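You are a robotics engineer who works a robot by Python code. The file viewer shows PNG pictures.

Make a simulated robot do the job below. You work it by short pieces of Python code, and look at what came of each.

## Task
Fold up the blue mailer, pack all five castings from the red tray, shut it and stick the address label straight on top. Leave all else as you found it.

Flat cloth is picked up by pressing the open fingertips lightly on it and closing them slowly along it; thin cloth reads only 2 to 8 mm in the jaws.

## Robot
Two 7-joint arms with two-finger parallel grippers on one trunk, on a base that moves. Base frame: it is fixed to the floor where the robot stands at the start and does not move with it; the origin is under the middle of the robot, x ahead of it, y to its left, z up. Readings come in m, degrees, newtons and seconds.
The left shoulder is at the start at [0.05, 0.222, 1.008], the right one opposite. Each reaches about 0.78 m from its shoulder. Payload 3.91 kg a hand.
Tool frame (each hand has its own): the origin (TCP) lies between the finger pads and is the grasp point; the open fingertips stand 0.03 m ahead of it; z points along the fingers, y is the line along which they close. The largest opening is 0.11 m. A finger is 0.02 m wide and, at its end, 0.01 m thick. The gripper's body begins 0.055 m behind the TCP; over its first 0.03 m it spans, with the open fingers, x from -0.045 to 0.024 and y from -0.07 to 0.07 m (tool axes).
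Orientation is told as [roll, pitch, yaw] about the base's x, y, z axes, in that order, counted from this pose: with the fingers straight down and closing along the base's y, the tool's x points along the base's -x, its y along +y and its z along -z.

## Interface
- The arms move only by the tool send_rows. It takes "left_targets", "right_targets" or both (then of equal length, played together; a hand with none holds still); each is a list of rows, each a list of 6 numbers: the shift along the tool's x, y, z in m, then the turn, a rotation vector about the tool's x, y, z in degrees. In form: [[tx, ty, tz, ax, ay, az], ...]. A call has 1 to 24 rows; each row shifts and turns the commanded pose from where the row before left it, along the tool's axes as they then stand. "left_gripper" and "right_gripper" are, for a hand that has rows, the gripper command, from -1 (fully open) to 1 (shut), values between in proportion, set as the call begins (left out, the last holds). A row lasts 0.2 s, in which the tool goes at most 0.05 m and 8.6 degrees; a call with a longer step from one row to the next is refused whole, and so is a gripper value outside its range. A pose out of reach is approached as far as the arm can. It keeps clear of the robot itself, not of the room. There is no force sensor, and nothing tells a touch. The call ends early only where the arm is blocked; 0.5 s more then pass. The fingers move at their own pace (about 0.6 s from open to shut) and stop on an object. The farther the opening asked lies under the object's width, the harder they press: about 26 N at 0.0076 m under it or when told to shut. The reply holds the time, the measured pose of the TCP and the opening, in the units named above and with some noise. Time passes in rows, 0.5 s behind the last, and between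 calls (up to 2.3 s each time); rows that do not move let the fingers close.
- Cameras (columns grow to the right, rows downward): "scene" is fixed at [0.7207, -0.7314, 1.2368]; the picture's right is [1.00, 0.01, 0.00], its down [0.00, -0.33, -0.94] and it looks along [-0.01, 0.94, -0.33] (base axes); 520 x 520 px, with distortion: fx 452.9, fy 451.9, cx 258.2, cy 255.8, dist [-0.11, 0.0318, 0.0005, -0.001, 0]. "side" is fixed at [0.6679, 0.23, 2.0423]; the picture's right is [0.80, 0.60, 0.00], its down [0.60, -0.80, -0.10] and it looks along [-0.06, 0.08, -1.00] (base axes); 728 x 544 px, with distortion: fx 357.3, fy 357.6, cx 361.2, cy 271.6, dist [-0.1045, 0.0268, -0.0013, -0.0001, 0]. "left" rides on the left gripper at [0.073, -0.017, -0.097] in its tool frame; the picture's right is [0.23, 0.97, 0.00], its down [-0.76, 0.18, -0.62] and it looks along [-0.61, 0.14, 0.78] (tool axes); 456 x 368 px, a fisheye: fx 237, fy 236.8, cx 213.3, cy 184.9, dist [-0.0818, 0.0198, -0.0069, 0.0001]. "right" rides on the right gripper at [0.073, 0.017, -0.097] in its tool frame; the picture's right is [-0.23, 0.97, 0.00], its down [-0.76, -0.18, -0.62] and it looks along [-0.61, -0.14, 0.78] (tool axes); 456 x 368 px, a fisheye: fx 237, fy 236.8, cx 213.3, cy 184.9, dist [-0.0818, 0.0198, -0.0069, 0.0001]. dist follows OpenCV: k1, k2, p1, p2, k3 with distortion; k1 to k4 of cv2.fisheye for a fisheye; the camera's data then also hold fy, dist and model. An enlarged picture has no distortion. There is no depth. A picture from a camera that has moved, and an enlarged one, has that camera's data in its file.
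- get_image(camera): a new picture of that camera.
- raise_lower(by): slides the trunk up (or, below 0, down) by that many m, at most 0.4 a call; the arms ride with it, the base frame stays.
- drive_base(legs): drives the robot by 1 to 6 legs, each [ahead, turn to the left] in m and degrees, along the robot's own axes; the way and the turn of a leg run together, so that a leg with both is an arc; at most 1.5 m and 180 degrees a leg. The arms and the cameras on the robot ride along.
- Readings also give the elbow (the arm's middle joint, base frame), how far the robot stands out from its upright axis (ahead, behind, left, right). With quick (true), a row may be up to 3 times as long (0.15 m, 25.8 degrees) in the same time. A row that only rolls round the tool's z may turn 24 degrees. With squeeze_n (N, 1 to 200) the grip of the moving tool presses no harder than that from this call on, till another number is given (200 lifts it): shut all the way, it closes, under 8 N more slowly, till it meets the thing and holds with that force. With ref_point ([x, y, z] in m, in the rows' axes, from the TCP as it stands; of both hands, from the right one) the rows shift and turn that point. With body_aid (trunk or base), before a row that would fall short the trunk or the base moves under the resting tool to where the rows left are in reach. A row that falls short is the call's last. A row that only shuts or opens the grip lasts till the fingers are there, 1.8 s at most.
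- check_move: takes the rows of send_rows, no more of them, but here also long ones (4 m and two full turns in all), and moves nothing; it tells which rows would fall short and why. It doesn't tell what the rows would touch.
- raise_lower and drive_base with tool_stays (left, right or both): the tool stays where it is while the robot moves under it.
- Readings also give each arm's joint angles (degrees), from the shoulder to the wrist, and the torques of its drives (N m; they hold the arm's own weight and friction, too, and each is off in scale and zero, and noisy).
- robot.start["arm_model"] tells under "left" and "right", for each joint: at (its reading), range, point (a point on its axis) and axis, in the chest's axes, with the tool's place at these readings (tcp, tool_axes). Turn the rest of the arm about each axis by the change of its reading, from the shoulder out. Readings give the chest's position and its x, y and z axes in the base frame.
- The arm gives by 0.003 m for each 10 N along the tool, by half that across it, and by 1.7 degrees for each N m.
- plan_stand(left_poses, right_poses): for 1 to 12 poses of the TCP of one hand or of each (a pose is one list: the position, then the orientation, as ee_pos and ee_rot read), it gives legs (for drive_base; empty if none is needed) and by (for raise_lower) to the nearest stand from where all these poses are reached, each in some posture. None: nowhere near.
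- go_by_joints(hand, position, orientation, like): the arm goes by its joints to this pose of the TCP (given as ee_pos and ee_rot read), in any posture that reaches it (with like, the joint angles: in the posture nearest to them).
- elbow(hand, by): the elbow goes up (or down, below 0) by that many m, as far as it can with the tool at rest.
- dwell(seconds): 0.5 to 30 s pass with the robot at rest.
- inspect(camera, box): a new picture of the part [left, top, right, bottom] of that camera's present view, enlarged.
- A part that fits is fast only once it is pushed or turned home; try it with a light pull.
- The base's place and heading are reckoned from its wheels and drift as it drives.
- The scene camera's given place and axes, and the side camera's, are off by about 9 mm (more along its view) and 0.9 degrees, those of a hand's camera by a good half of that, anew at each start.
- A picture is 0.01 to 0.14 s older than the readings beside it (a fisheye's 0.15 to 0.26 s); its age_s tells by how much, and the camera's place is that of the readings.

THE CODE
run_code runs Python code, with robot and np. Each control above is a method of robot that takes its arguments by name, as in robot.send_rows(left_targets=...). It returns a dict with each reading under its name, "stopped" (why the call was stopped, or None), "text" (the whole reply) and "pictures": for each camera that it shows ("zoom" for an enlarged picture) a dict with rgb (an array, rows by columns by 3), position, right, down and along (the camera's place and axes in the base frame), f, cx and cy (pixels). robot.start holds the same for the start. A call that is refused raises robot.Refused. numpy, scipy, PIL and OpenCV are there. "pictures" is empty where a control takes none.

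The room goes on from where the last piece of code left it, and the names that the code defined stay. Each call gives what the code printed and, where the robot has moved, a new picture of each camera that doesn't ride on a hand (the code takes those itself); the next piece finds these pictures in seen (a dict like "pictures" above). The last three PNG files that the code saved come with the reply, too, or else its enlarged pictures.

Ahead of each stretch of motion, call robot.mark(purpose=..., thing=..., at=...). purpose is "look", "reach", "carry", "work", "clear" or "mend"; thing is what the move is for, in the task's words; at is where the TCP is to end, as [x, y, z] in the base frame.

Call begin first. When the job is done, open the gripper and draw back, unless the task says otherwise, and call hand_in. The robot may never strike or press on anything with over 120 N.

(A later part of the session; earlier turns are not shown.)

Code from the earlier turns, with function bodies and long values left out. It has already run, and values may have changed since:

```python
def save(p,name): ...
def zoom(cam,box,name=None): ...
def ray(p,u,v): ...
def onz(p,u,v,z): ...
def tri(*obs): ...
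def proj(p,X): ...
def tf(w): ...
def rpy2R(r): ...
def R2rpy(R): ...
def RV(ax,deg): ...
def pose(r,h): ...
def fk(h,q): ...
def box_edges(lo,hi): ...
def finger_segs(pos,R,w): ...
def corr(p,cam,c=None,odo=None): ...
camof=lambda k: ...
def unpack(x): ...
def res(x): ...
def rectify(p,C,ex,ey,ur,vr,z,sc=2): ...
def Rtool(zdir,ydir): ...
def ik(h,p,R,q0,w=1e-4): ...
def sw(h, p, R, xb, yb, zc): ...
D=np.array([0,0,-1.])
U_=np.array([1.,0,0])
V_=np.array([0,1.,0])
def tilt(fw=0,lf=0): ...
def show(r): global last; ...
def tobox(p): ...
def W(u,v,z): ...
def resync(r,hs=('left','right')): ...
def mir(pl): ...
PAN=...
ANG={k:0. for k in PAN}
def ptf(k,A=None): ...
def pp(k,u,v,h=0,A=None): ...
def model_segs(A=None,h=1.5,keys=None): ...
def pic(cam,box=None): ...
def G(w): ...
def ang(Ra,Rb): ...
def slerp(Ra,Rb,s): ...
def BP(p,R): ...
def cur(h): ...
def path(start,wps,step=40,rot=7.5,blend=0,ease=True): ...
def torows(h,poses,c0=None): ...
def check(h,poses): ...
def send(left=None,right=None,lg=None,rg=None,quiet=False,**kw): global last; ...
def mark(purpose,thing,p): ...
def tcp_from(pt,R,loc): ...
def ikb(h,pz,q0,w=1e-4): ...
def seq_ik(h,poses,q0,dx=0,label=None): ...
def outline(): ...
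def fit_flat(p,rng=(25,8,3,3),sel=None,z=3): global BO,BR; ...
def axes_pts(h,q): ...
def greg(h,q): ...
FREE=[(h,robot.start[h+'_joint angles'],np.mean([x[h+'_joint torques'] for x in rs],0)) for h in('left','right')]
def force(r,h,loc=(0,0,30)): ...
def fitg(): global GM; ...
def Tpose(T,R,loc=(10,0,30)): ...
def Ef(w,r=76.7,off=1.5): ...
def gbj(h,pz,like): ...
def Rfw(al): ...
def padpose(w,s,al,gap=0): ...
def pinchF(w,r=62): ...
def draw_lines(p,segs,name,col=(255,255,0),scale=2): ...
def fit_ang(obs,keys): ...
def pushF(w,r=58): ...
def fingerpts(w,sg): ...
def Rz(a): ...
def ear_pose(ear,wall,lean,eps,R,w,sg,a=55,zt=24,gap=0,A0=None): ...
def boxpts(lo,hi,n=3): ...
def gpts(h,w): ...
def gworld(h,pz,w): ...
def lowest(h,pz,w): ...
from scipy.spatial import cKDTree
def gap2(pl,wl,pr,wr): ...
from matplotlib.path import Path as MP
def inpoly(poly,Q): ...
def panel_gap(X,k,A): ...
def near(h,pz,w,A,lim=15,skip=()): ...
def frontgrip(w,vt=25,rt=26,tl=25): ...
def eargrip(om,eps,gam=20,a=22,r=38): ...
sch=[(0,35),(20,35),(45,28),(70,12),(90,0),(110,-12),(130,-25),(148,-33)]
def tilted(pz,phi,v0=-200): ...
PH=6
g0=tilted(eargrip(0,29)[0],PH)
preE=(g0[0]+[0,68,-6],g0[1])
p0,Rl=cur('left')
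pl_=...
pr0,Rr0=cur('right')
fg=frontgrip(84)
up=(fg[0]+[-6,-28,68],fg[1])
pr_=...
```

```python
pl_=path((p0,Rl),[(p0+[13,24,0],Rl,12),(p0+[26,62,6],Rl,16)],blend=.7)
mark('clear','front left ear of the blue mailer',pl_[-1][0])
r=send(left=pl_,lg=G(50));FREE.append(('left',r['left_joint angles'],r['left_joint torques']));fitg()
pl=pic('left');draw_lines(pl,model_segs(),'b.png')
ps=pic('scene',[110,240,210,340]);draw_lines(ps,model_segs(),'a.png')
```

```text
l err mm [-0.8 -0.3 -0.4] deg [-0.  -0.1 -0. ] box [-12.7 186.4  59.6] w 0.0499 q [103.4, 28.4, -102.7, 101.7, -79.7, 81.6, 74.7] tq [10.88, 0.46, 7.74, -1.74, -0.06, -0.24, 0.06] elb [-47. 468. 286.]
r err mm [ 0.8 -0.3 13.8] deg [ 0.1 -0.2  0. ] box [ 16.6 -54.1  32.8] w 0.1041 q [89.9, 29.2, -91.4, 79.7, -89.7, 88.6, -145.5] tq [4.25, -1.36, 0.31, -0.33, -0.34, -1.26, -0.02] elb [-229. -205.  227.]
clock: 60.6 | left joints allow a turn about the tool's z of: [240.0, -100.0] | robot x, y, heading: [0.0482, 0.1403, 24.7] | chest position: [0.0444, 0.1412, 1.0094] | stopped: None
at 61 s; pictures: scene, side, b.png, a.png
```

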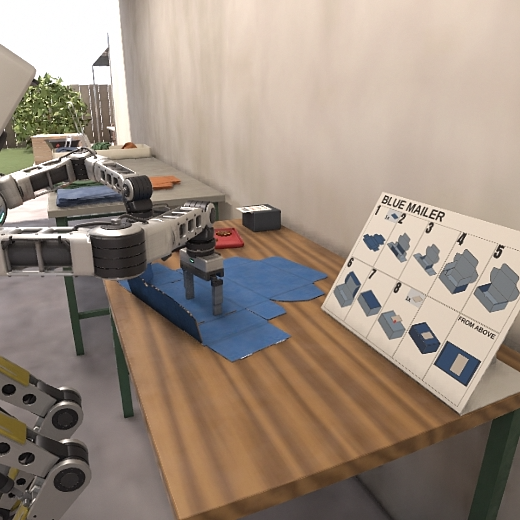

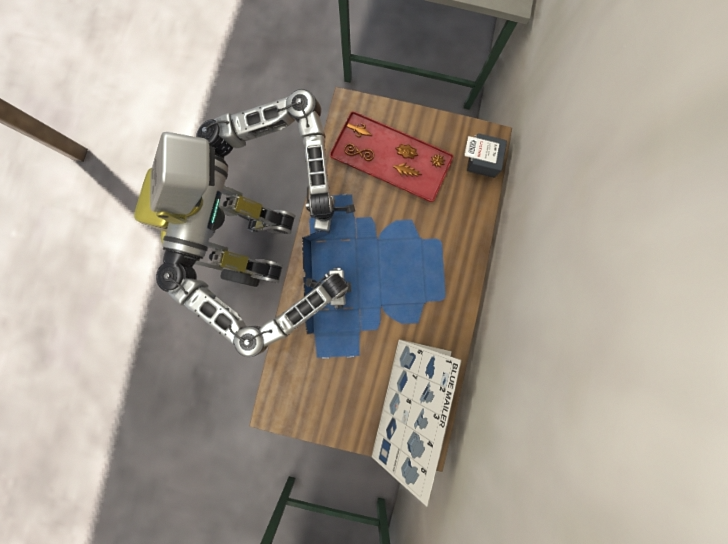

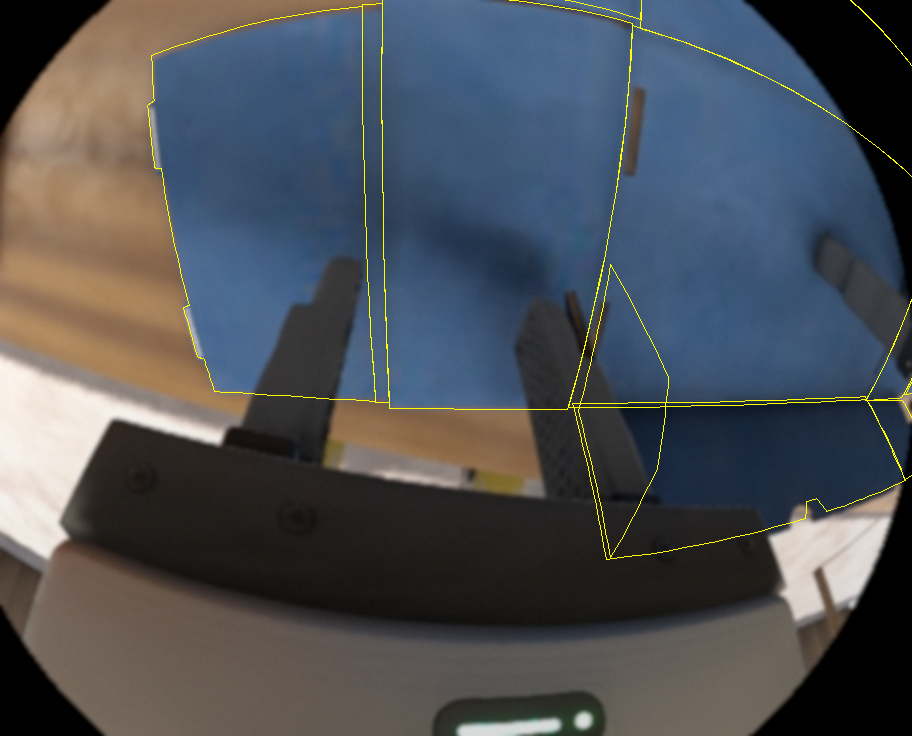

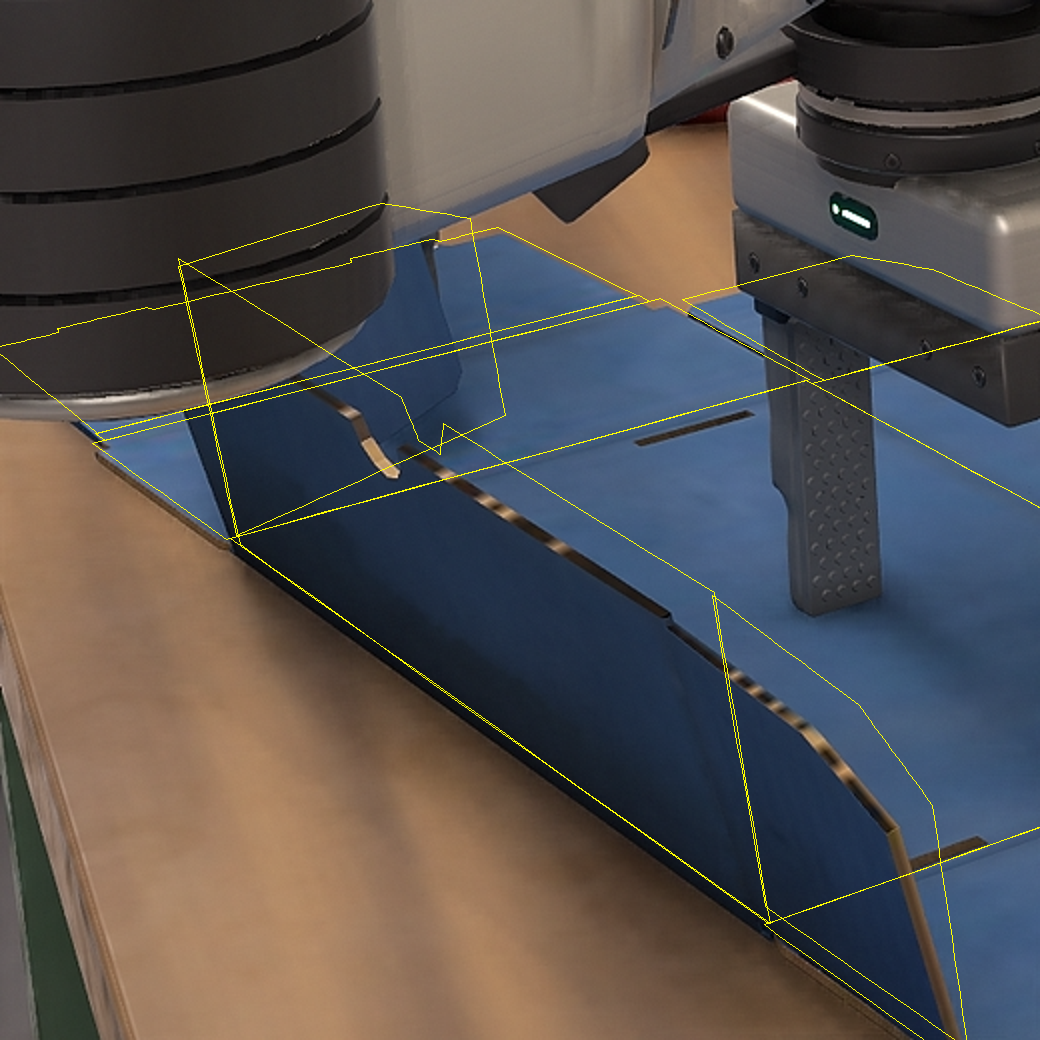

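```python
fit_ang([(ps,'front',-158,-125,0,668/2,620/2),(ps,'front',-158,-10,0,405/2,449/2),(ps,'efL',-86.5,201.5,1.5,458/2,388/2)],['front','efL'])
print(near('left',cur('left'),50,ANG))
a=np.asarray(ps['rgb']).astype(float)
r=robot.dwell(seconds=8)
ps2=pic('scene',[110,240,210,340]);draw_lines(ps2,model_segs(),'a.png')
pd=pic('side',[285,215,365,275]);draw_lines(pd,model_segs(),'b.png',scale=1);save(pd,'c.png')
```

```text
{'front': np.float64(77.8), 'efL': np.float64(74.4)} res [ 1.4 -4.  -1.2 -4.3  1.6 -6.6]
{'fing-efL': 2}
at 69 s; pictures: scene, side, a.png, b.png, c.png
```

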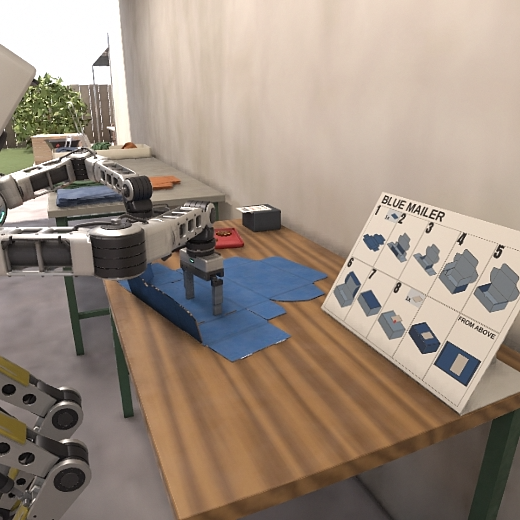

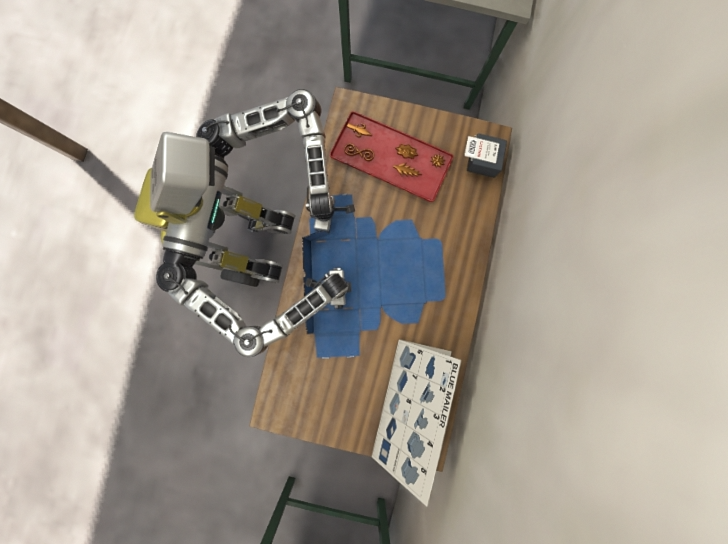

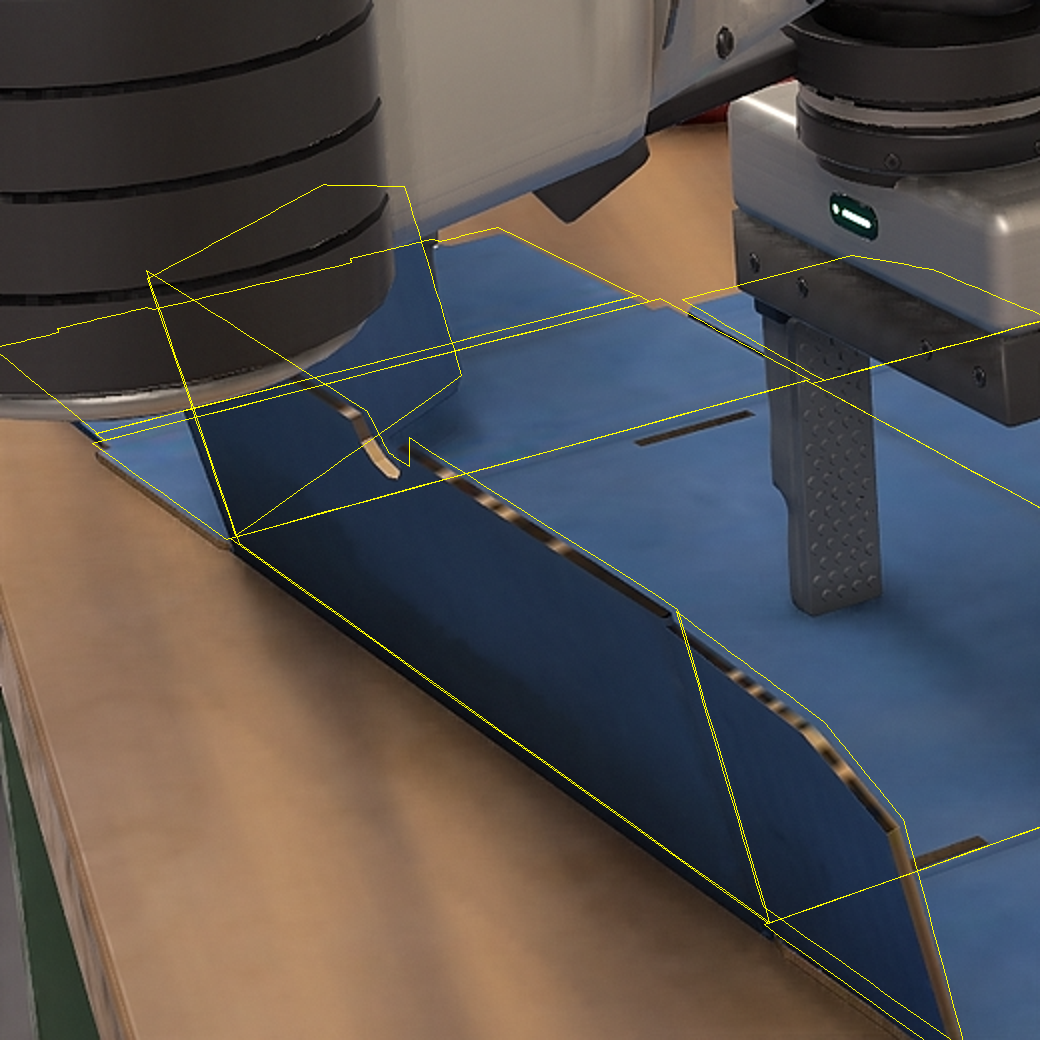

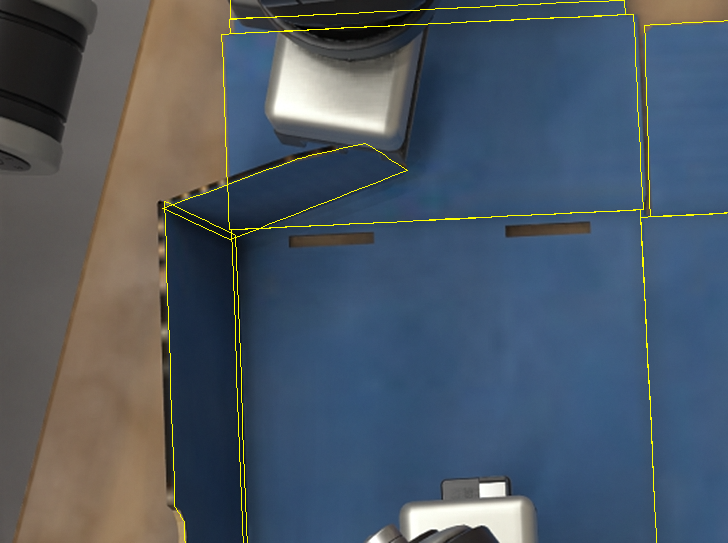

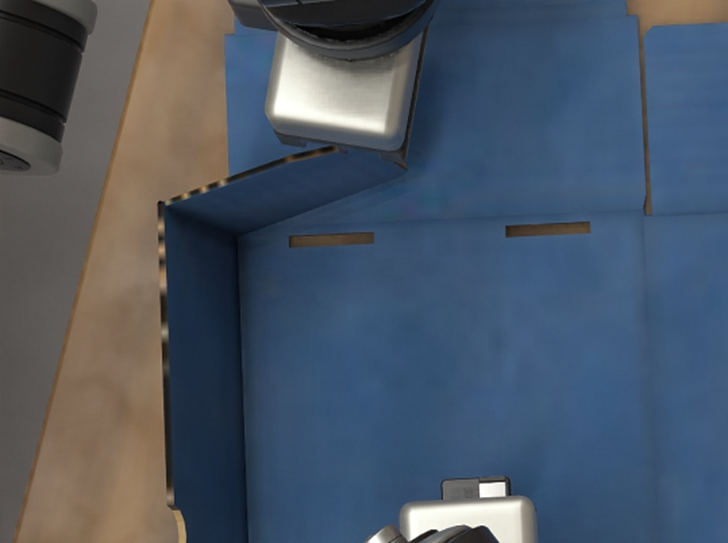

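```python
ANG['front']=77
p0,Rl=cur('left')
pl_=path((p0,Rl),[(p0+[45,42,16],slerp(Rl,preE[1],.4)),preE],step=30,rot=5,blend=1)
pr0,Rr0=cur('right');fg=frontgrip(77)
up=fg[0]-fg[1][:,2]*74
pr_=path((pr0,Rr0),[(pr0+[0,0,35],Rr0,15),(pr0+[-10,5,108],slerp(Rr0,fg[1],.4)),(up+[10,0,12],slerp(Rr0,fg[1],.95)),(*fg,18)],step=30,rot=8.3,blend=.8)
print(len(pl_),len(pr_));check('left',pl_);check('right',pr_)
print([near('right',z,60,ANG,lim=8) for z in pr_],[near('left',z,50,ANG,lim=8) for z in pl_])
mark('reach','front wall and back left ear of the blue mailer',fg[0])
r=send(left=pl_,right=pr_,rg=G(50))
for h in('left','right'): FREE.append((h,r[h+'_joint angles'],r[h+'_joint torques']))
fitg()
pd=pic('side',[260,180,460,370]);fit_flat(pd,(8,5,3,3),sel=lambda O:O[:,0]>-80)
pd=pic('side',[285,215,365,275]);draw_lines(pd,model_segs(),'a.png',scale=1)
pl=pic('left');draw_lines(pl,model_segs(),'b.png');pr=pic('right');draw_lines(pr,model_segs(),'c.png')
```

```text
14 19
check left every row is in reach
check right every row is in reach
[{'fing-base': 0}, {'fing-base': 3}, {}, {}, {}, {}, {}, {}, {}, {}, {}, {}, {}, {}, {}, {}, {}, {}, {}] [{'fing-efL': 6}, {}, {}, {}, {}, {}, {}, {}, {}, {}, {}, {}, {}, {}]
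l err mm [ 0.7 -0.3 -0.9] deg [-0.1  0.2  0.2] box [130.2 230.9  57.2] w 0.0501 q [78.2, 37.7, -80.1, 55.3, -41.5, 81.1, 15.7] tq [13.43, 2.43, 7.37, 0.99, 0.76, -0.25, 0.06] elb [-57. 519. 177.]
r err mm [1.6 1.2 0.5] deg [-0.1 -0.   0.1] box [-91.6  13.5  53.8] w 0.05 q [86.6, 53.0, -86.9, 119.3, -84.6, 64.4, -43.7] tq [10.2, 0.12, 5.91, -0.22, 0.15, -0.5, -0.02] elb [-330. -277.  216.]
clock: 73.4 | left joints allow a turn about the tool's z of: [190.0, -170.0] | right joints allow a turn about the tool's z of: [220.0, -120.0] | robot x, y, heading: [0.0483, 0.1403, 24.7] | chest position: [0.0455, 0.1415, 1.0044] | stopped: None
fit n 194 res 0.13 grow -0.16 table [0.5867 0.0185 0.7805] yaw 40.10902828334881
at 73 s; pictures: scene, side, a.png, b.png, c.png
```

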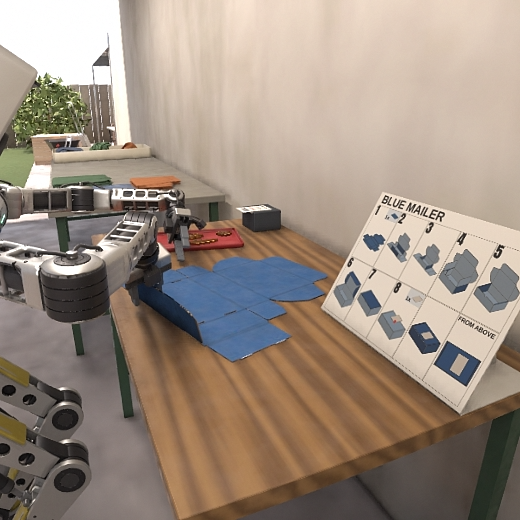

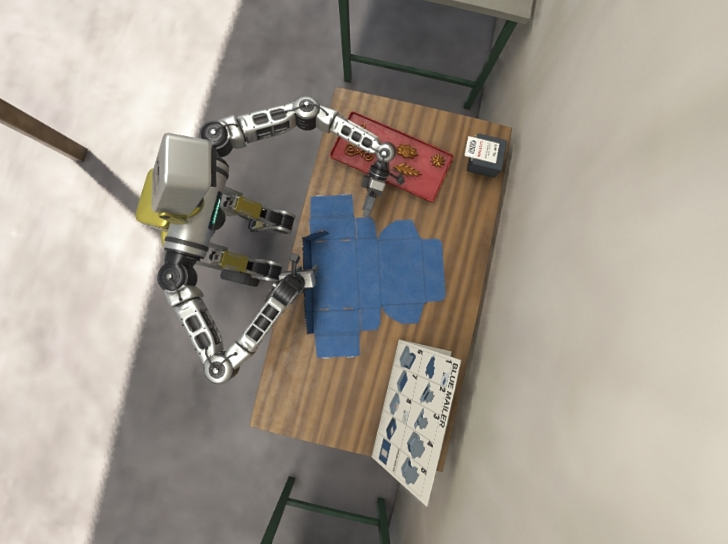

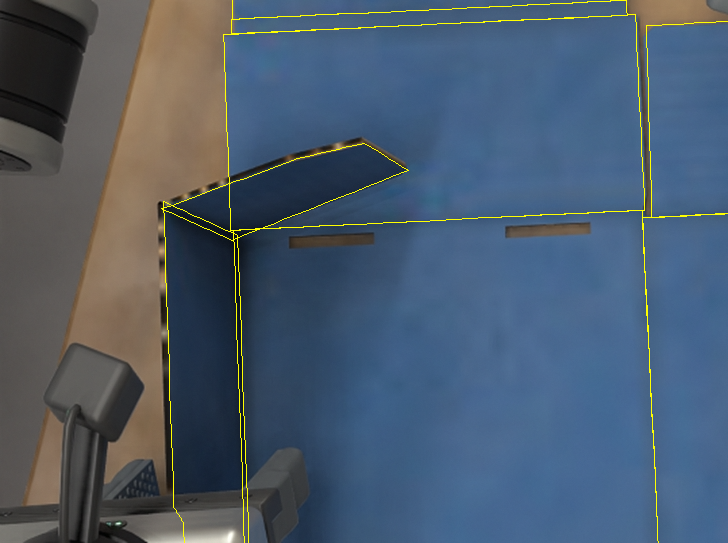

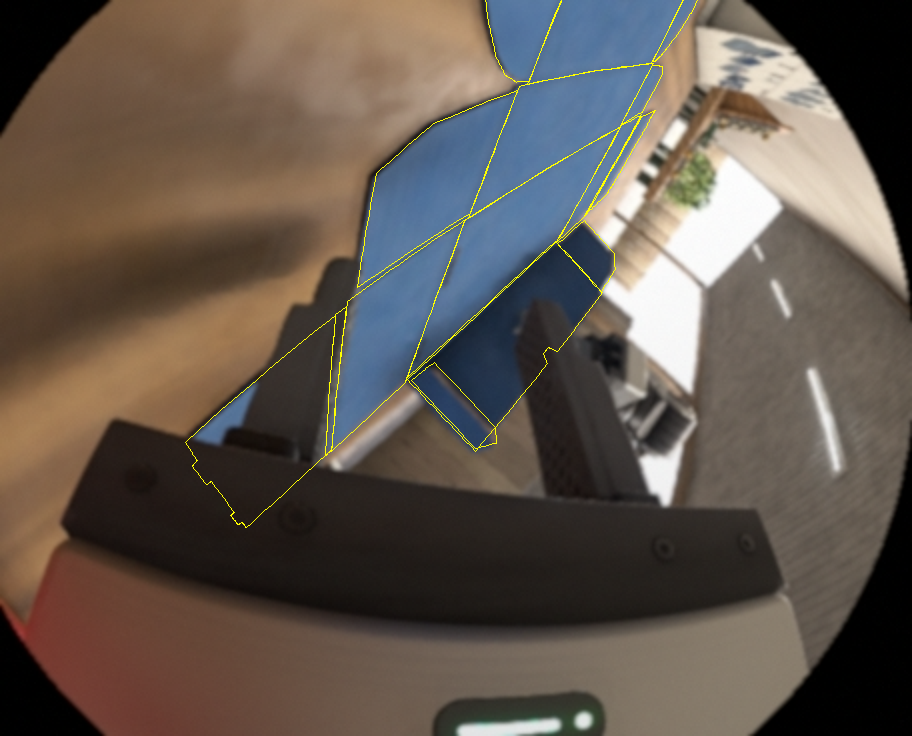

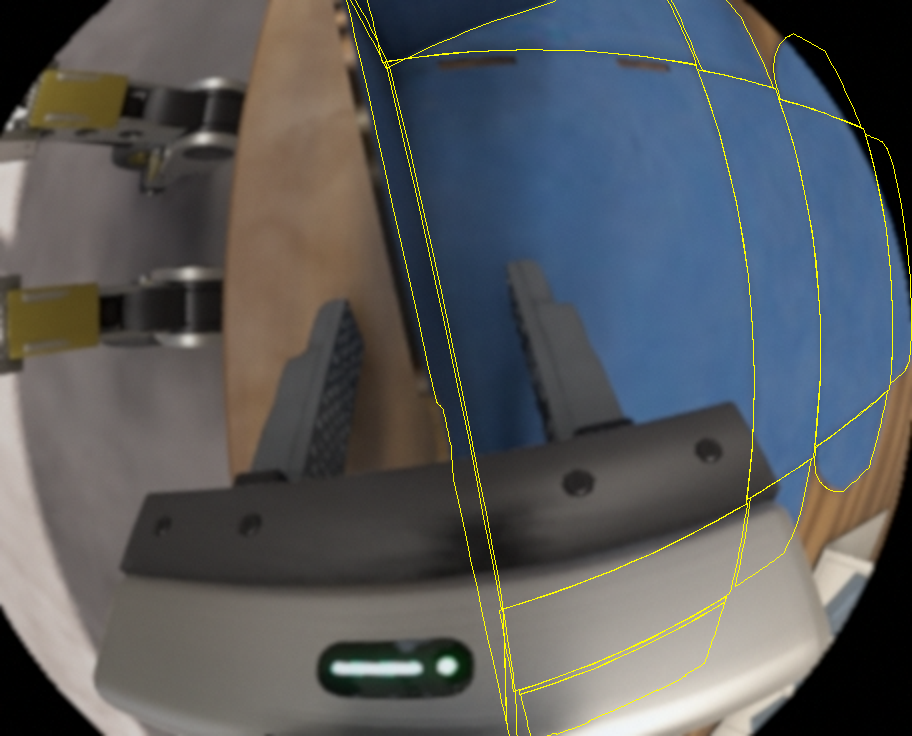

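```python
fg=frontgrip(77);fg=(fg[0]+[-1.5,-1,0],fg[1])
mark('work','front wall of the blue mailer',tilted(fg,PH)[0])
r=send(right=[fg,fg,fg],rg=1,quiet=True)
r=send(right=[tilted(fg,a) for a in (.8,2.3,3.9,5.3,PH)])
TILT=[PH]
def model_segs(A=None,h=1.5,keys=None,tl=0,v0=-200):
    segs=[]
    for k in (keys or PAN):
        c=[W(*tilted((pp(k,u,v,h,A),np.eye(3)),tl,v0)[0]) for u,v in PAN[k][3]]
        segs+=[(c[i],c[(i+1)%len(c)]) for i in range(len(c))]
    return segs
pl=pic('left');draw_lines(pl,model_segs(tl=PH),'b.png')
ps=pic('scene',[120,200,340,380]);draw_lines(ps,model_segs(tl=PH),'a.png')
pd=pic('side',[260,180,460,370]);draw_lines(pd,model_segs(tl=PH),'c.png',scale=1)
```

```text
l err mm [ 0.8 -0.5 -0.9] deg [-0.1  0.2  0.2] box [129.6 231.   57.2] w 0.0501 q [78.6, 37.7, -81.5, 55.1, -40.5, 80.6, 14.9] tq [13.41, 2.01, 7.3, 0.8, 0.75, -0.17, 0.03] elb [-59. 516. 182.]
r err mm [ 1.4  0.3 -1.2] deg [-0.1  0.3  0.1] box [-93.4   4.9  73.9] w 0.0028 q [87.3, 56.7, -85.7, 118.2, -76.4, 62.1, -49.6] tq [9.6, -0.01, 6.13, -0.36, 0.27, -0.62, 0.02] elb [-344. -283.  221.]
clock: 75.5 | right joints allow a turn about the tool's z of: [250.0, -120.0] | robot x, y, heading: [0.0482, 0.1403, 24.7] | chest position: [0.0451, 0.1408, 1.0092] | stopped: None
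at 76 s; pictures: scene, side, b.png, a.png, c.png
```

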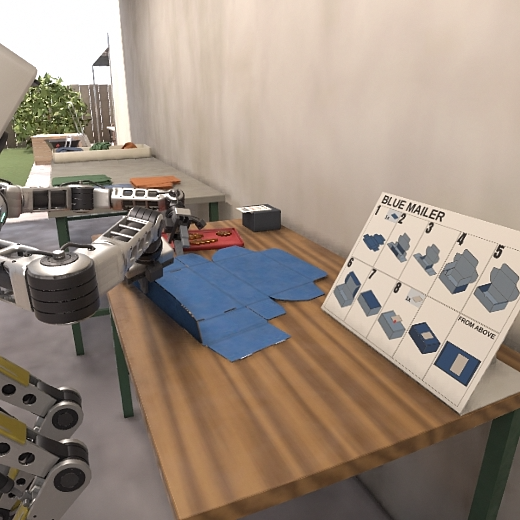

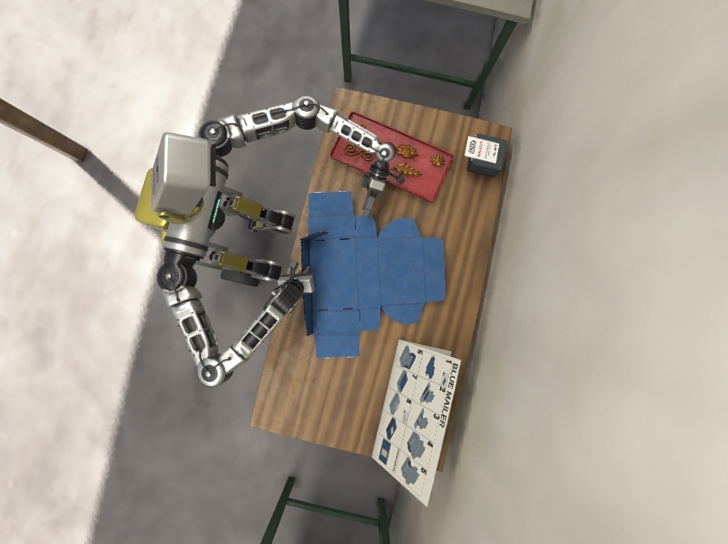

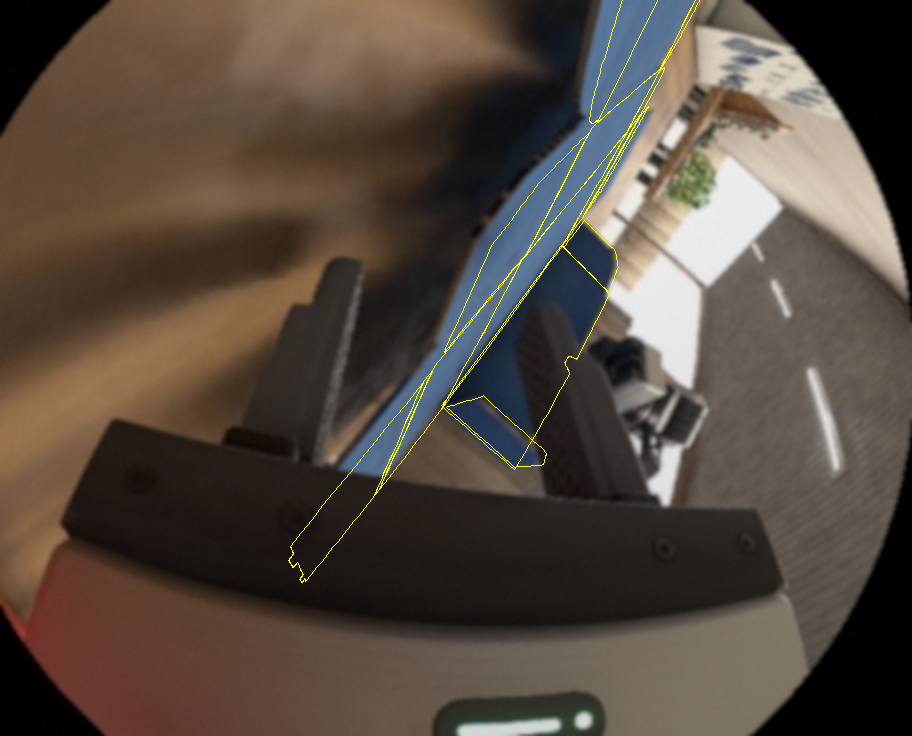

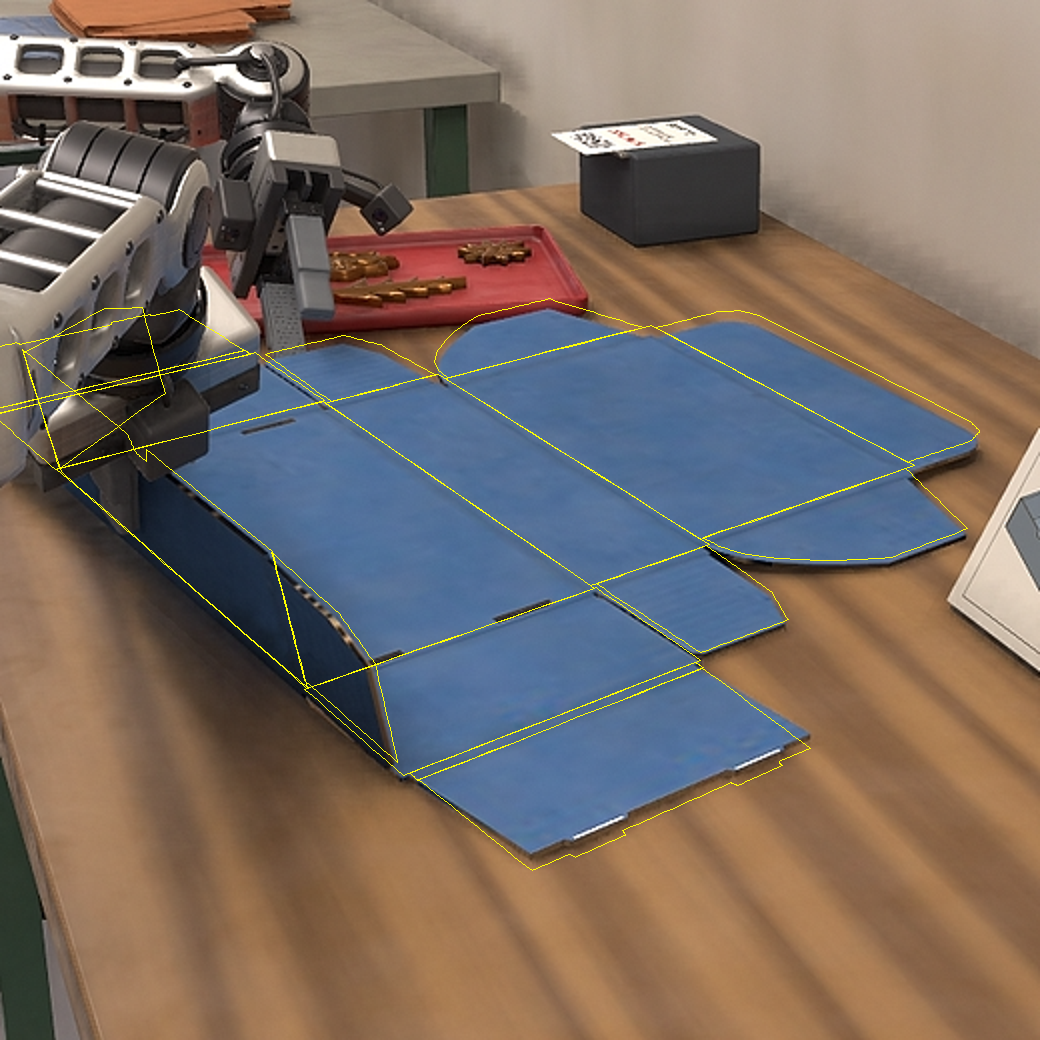

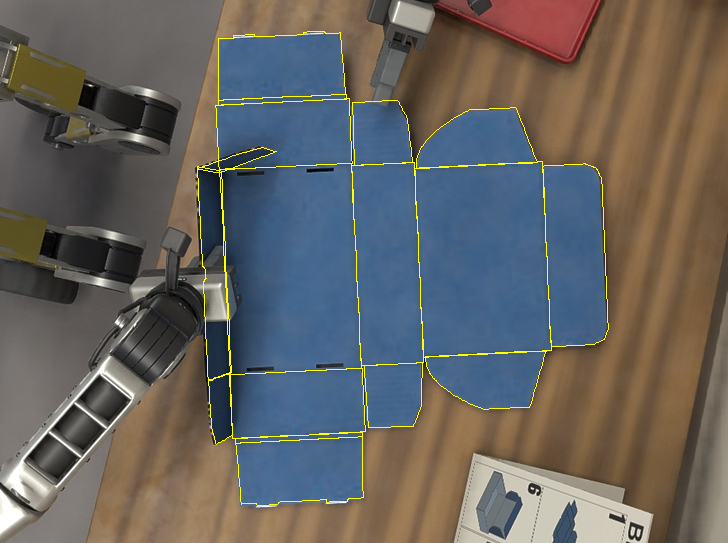

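```python
g0=tilted(eargrip(0,29)[0],PH);g0=(g0[0]+[0,0,-4],g0[1]);print(lowest('left',g0,50))
mark('reach','back left ear of the blue mailer',g0[0])
r=send(left=path(cur('left'),[g0],step=17),quiet=True)
pl=pic('left');draw_lines(pl,model_segs(tl=PH),'a.png')
r=send(left=[g0],lg=1);print(force(r,'left',(0,0,0)),force(r,'right',(0,0,0)))
A=dict(ANG);A['ebL']=29
pl=pic('left');draw_lines(pl,model_segs(A,tl=PH),'b.png')
pd=pic('side',[330,185,410,245]);draw_lines(pd,model_segs(A,tl=PH),'c.png',scale=1)
```

```text
{'fing': 15, 'body': 42, 'wrist': 86, 'cam': 57}
l err mm [-2.  -0.5 -0. ] deg [-0.4  0.2  0.2] box [127.6 162.7  60.1] w 0.0026 q [79.4, 28.3, -81.6, 50.6, -41.7, 76.8, 18.1] tq [13.34, 3.08, 6.78, 0.2, 0.47, -0.39, -0.02] elb [-48. 468. 183.]
r err mm [ 1.3  0.1 -0. ] deg [-0.3  0.2 -0.2] box [-93.5   4.7  75.1] w 0.0029 q [87.3, 56.7, -85.7, 118.3, -76.8, 62.0, -49.1] tq [10.11, -0.41, 5.83, -0.16, 0.44, -0.48, -0.18] elb [-346. -285.  222.]
clock: 77.8 | left joints allow a turn about the tool's z of: [190.0, -180.0] | robot x, y, heading: [0.0482, 0.1403, 24.7] | chest position: [0.0451, 0.1408, 1.0092] | stopped: None
(array([-2.3, -2.1,  1.5]), array([ 2.15, -1.16, -1.02, -0.18, -0.3 ,  0.1 , -0.04])) (array([ 0.1, -1.4,  1.7]), array([-0.67, -0.02,  0.96,  0.6 , -0.1 ,  0.03,  0.2 ]))
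at 78 s; pictures: scene, side, a.png, b.png, c.png
```

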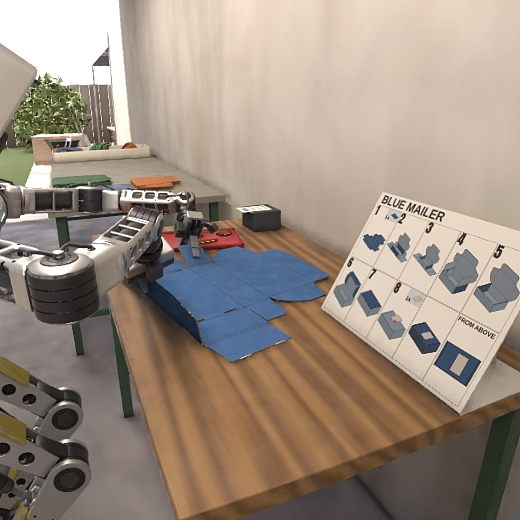

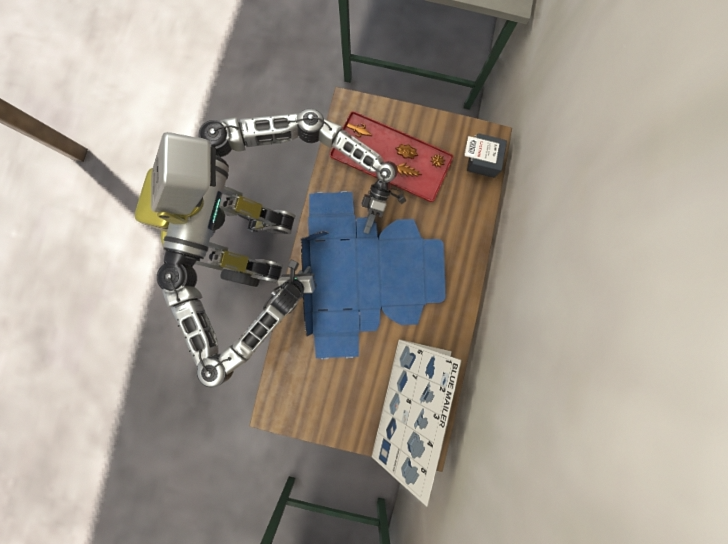

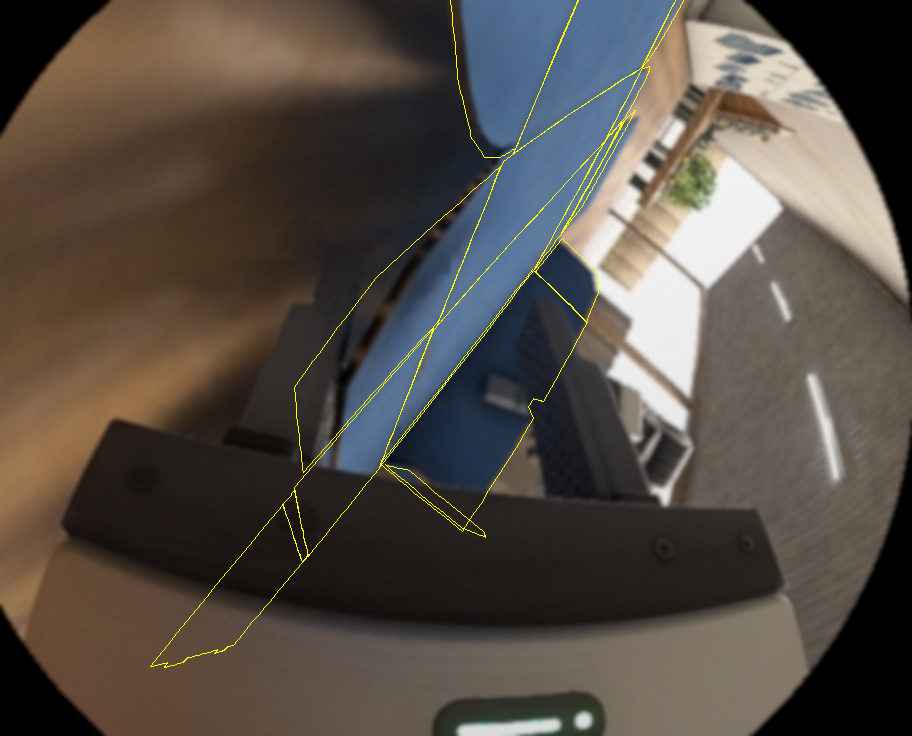

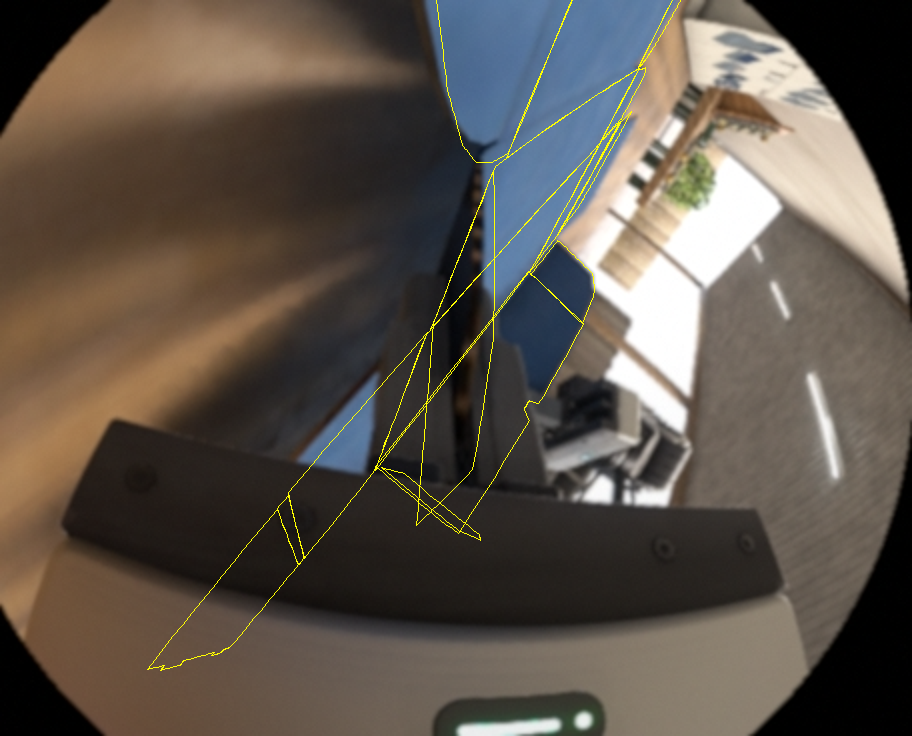

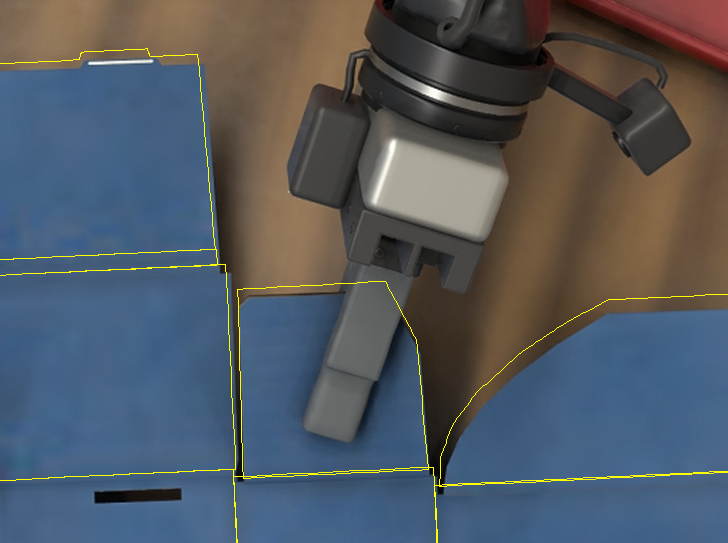

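```python
def eps_of(om): return float(np.interp(om,[0,20,45,70,90,110,130,150,165],[29,33,27,12,0,-11,-22,-29,-36]))
def EG(om):
    pz=eargrip(om,eps_of(om),a=25,r=37)[0];return (pz[0]+[1,-3,0],pz[1])
oms=[0,2,6,12,19,26,33,40,47,54,61,68,75,82,87,90];phs=[5.2,3.8,2.2,.8,0]+[0]*11
pl_=[];pr_=[]
for i,(om,ph) in enumerate(zip(oms,phs)):
    z=tilted(EG(om),ph);pl_.append((z[0]+[0,0,-4*ph/PH-1.5*min(1,om/45)],z[1]))
    f=frontgrip(77+min(i,9));f=tilted((f[0]+[-1,-1,0],f[1]),ph);pr_.append((f[0]+[0,0,-np.clip((i-3)*2.5,0,8)],f[1]))
print(np.round(pl_[0][0]-cur('left')[0],1),[lowest('left',z,3)['fing'] for z in pl_]);check('left',pl_);check('right',pr_)
mark('work','back wall of the blue mailer',pl_[-1][0])
r=send(left=pl_,right=pr_);print(force(r,'left',(0,0,0)),force(r,'right',(0,0,0)))
ANG['back']=90;ANG['front']=86
ps=pic('scene',[100,130,340,370]);draw_lines(ps,model_segs(),'a.png')
pr=pic('right');draw_lines(pr,model_segs(),'b.png')
pd=pic('side',[270,180,430,370]);draw_lines(pd,model_segs(),'c.png',scale=1)
```

```text
[ 0.   0.4 -3.1] [31, 25, 20, 17, 17, 19, 21, 23, 24, 24, 25, 25, 26, 26, 27, 27]
check left every row is in reach
check right every row is in reach
l err mm [0.2 0.1 0.9] deg [-0.9  0.2  0.4] box [ 82.5 174.3  48.2] w 0.0026 q [53.7, 47.0, -60.0, 90.6, -55.4, 42.3, -64.1] tq [10.17, 4.25, 6.63, 4.09, 0.14, 0.21, -0.08] elb [-110.  572.  109.]
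r err mm [ 1.6 -0.6  7.9] deg [ 0.2 -0.3 -0. ] box [-84.4  10.7  54.5] w 0.0028 q [88.1, 48.7, -88.1, 111.1, -76.0, 69.9, -46.6] tq [4.94, -0.51, 0.77, -0.19, -0.87, 0.08, -0.11] elb [-308. -266.  221.]
clock: 81.5 | left joints allow a turn about the tool's z of: [110.0, -300.0] | right joints allow a turn about the tool's z of: [220.0, -120.0] | robot x, y, heading: [0.0482, 0.1403, 24.7] | chest position: [0.0442, 0.1409, 1.0091] | stopped: None
(array([ 2.5, -5.6,  2. ]), array([ 0.6 , -0.62, -0.1 , -1.57,  0.09,  0.15,  0.08])) (array([-4.1, -2.6, 20.3]), array([-0.5 , -0.29,  0.69, -0.31, -0.  ,  0.05,  0.12]))
at 81 s; pictures: scene, side, a.png, b.png, c.png
```

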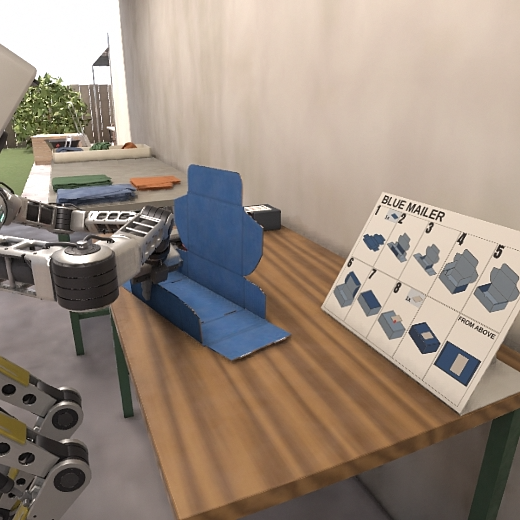

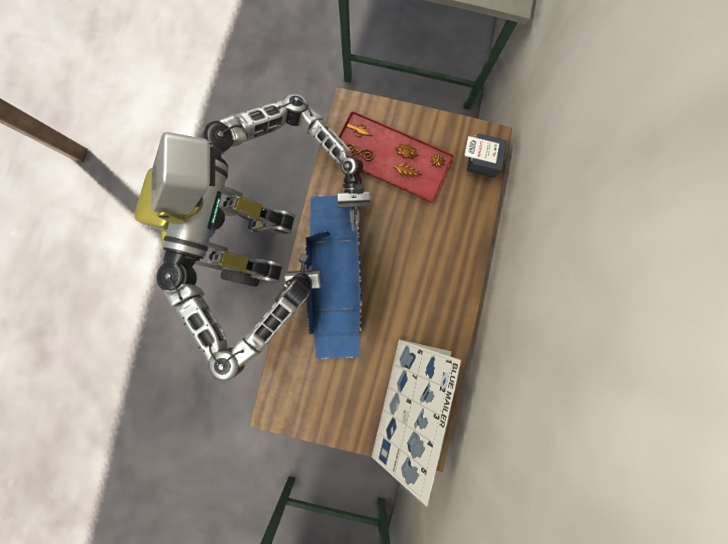

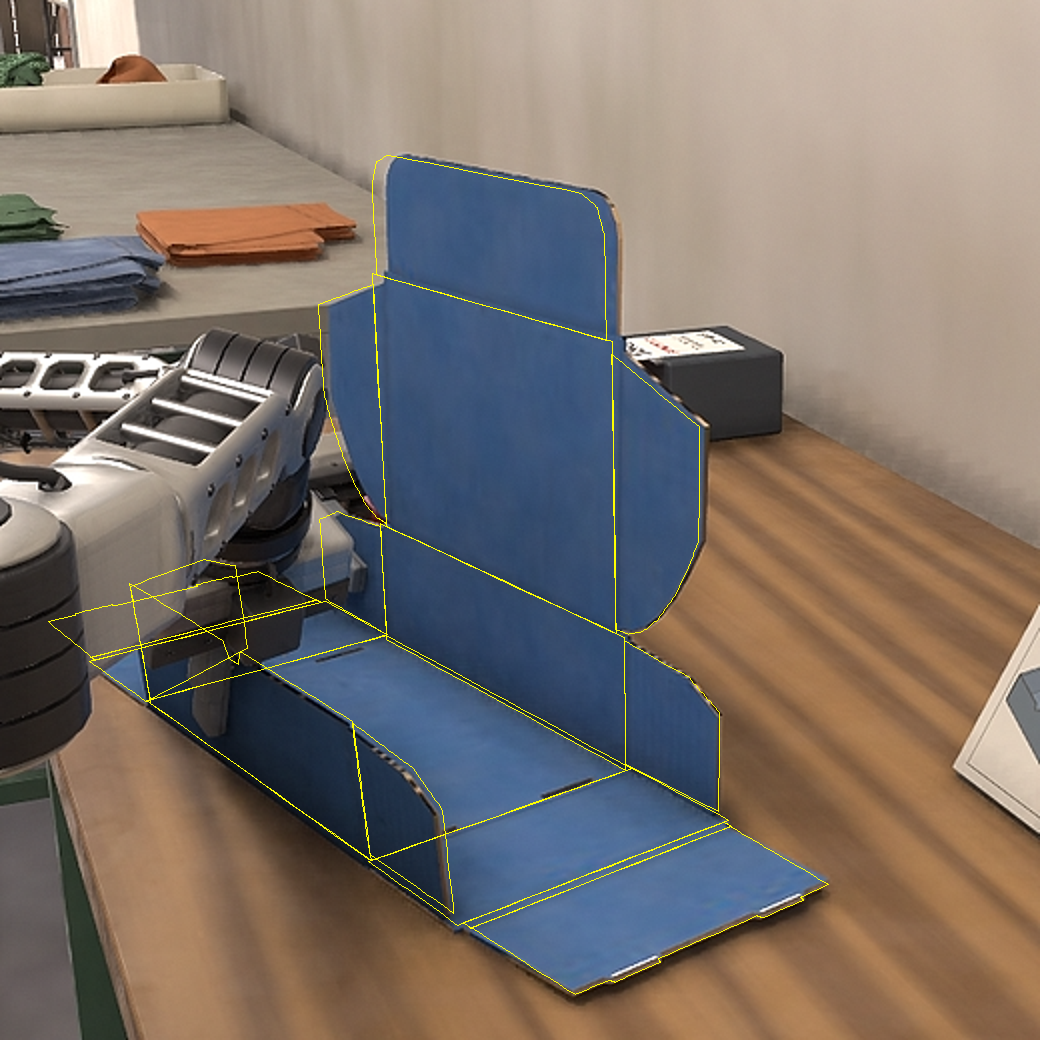

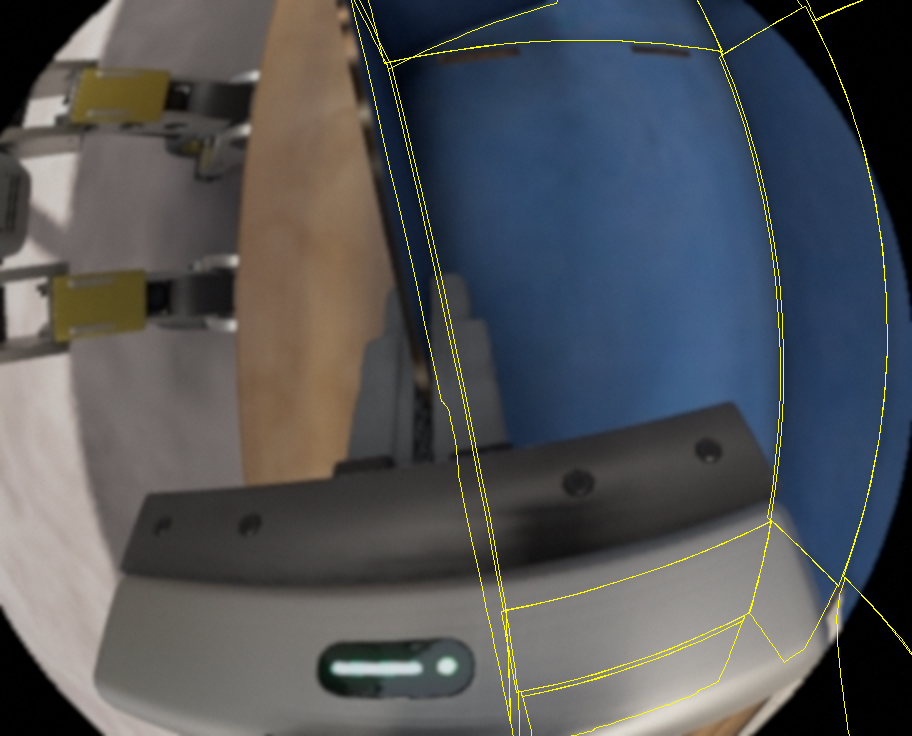

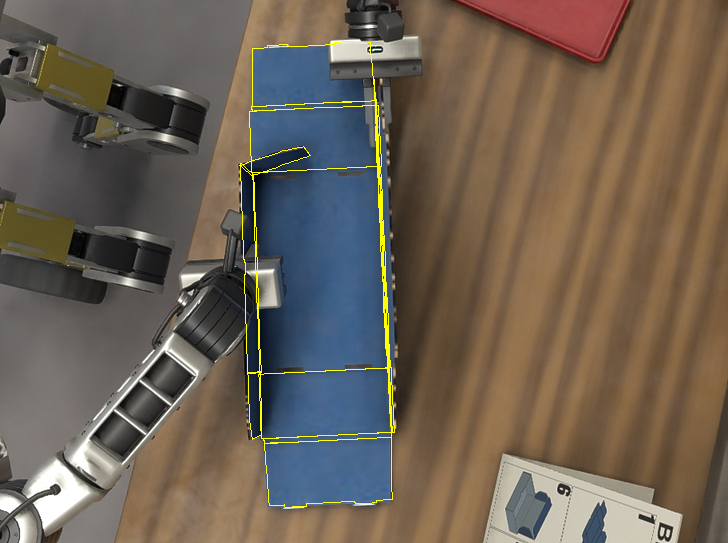

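```python
def EG2(om):
    z=EG(om);return (z[0]+[0,0,-1.5],z[1])
pl_=[EG2(om) for om in (93,99,106,113,120,127,134,141,147,151,153,153,153)]
check('left',pl_)
mark('work','back wall of the blue mailer',pl_[-1][0])
r=send(left=pl_);print(force(r,'left',(0,0,0)),force(r,'right',(0,0,0)))
ANG['back']=153;ANG['lid']=-45;ANG['ebL']=-30
ps=pic('scene',[100,130,340,370]);draw_lines(ps,model_segs(),'a.png')
ps2=pic('scene',[170,250,290,370]);draw_lines(ps2,model_segs(),'b.png')
pd=pic('side',[270,180,430,370]);draw_lines(pd,model_segs(),'c.png',scale=1)
```

```text
check left every row is in reach
l err mm [3.3 3.7 3.5] deg [-1.1  0.6  0.5] box [ 55.7 170.6  48.9] w 0.0058 q [60.1, 49.1, -64.6, 103.1, -84.9, 44.5, -97.9] tq [7.99, -1.73, 3.27, 7.98, 0.56, 0.53, -0.33] elb [-104.  575.  133.]
r err mm [ 0.  -0.7  9.2] deg [0.2 0.  0.6] box [-86.   10.7  55.8] w 0.0029 q [88.1, 48.7, -88.0, 111.1, -75.6, 70.3, -47.1] tq [5.49, -1.25, 1.39, -0.78, -0.97, -0.51, -0.14] elb [-311. -264.  222.]
clock: 84.2 | left joints allow a turn about the tool's z of: [70.0, -270.0] | robot x, y, heading: [0.0483, 0.1403, 24.7] | chest position: [0.0433, 0.1408, 1.0081] | stopped: None
(array([7.5, 4.3, 6.2]), array([-0.21, -0.55,  0.5 , -2.94,  0.49,  0.08,  0.39])) (array([-6.7, -4.4, 19.9]), array([-0.54, -0.17,  0.74, -0.04, -0.03,  0.04,  0.15]))
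at 85 s; pictures: scene, side, a.png, b.png, c.png
```

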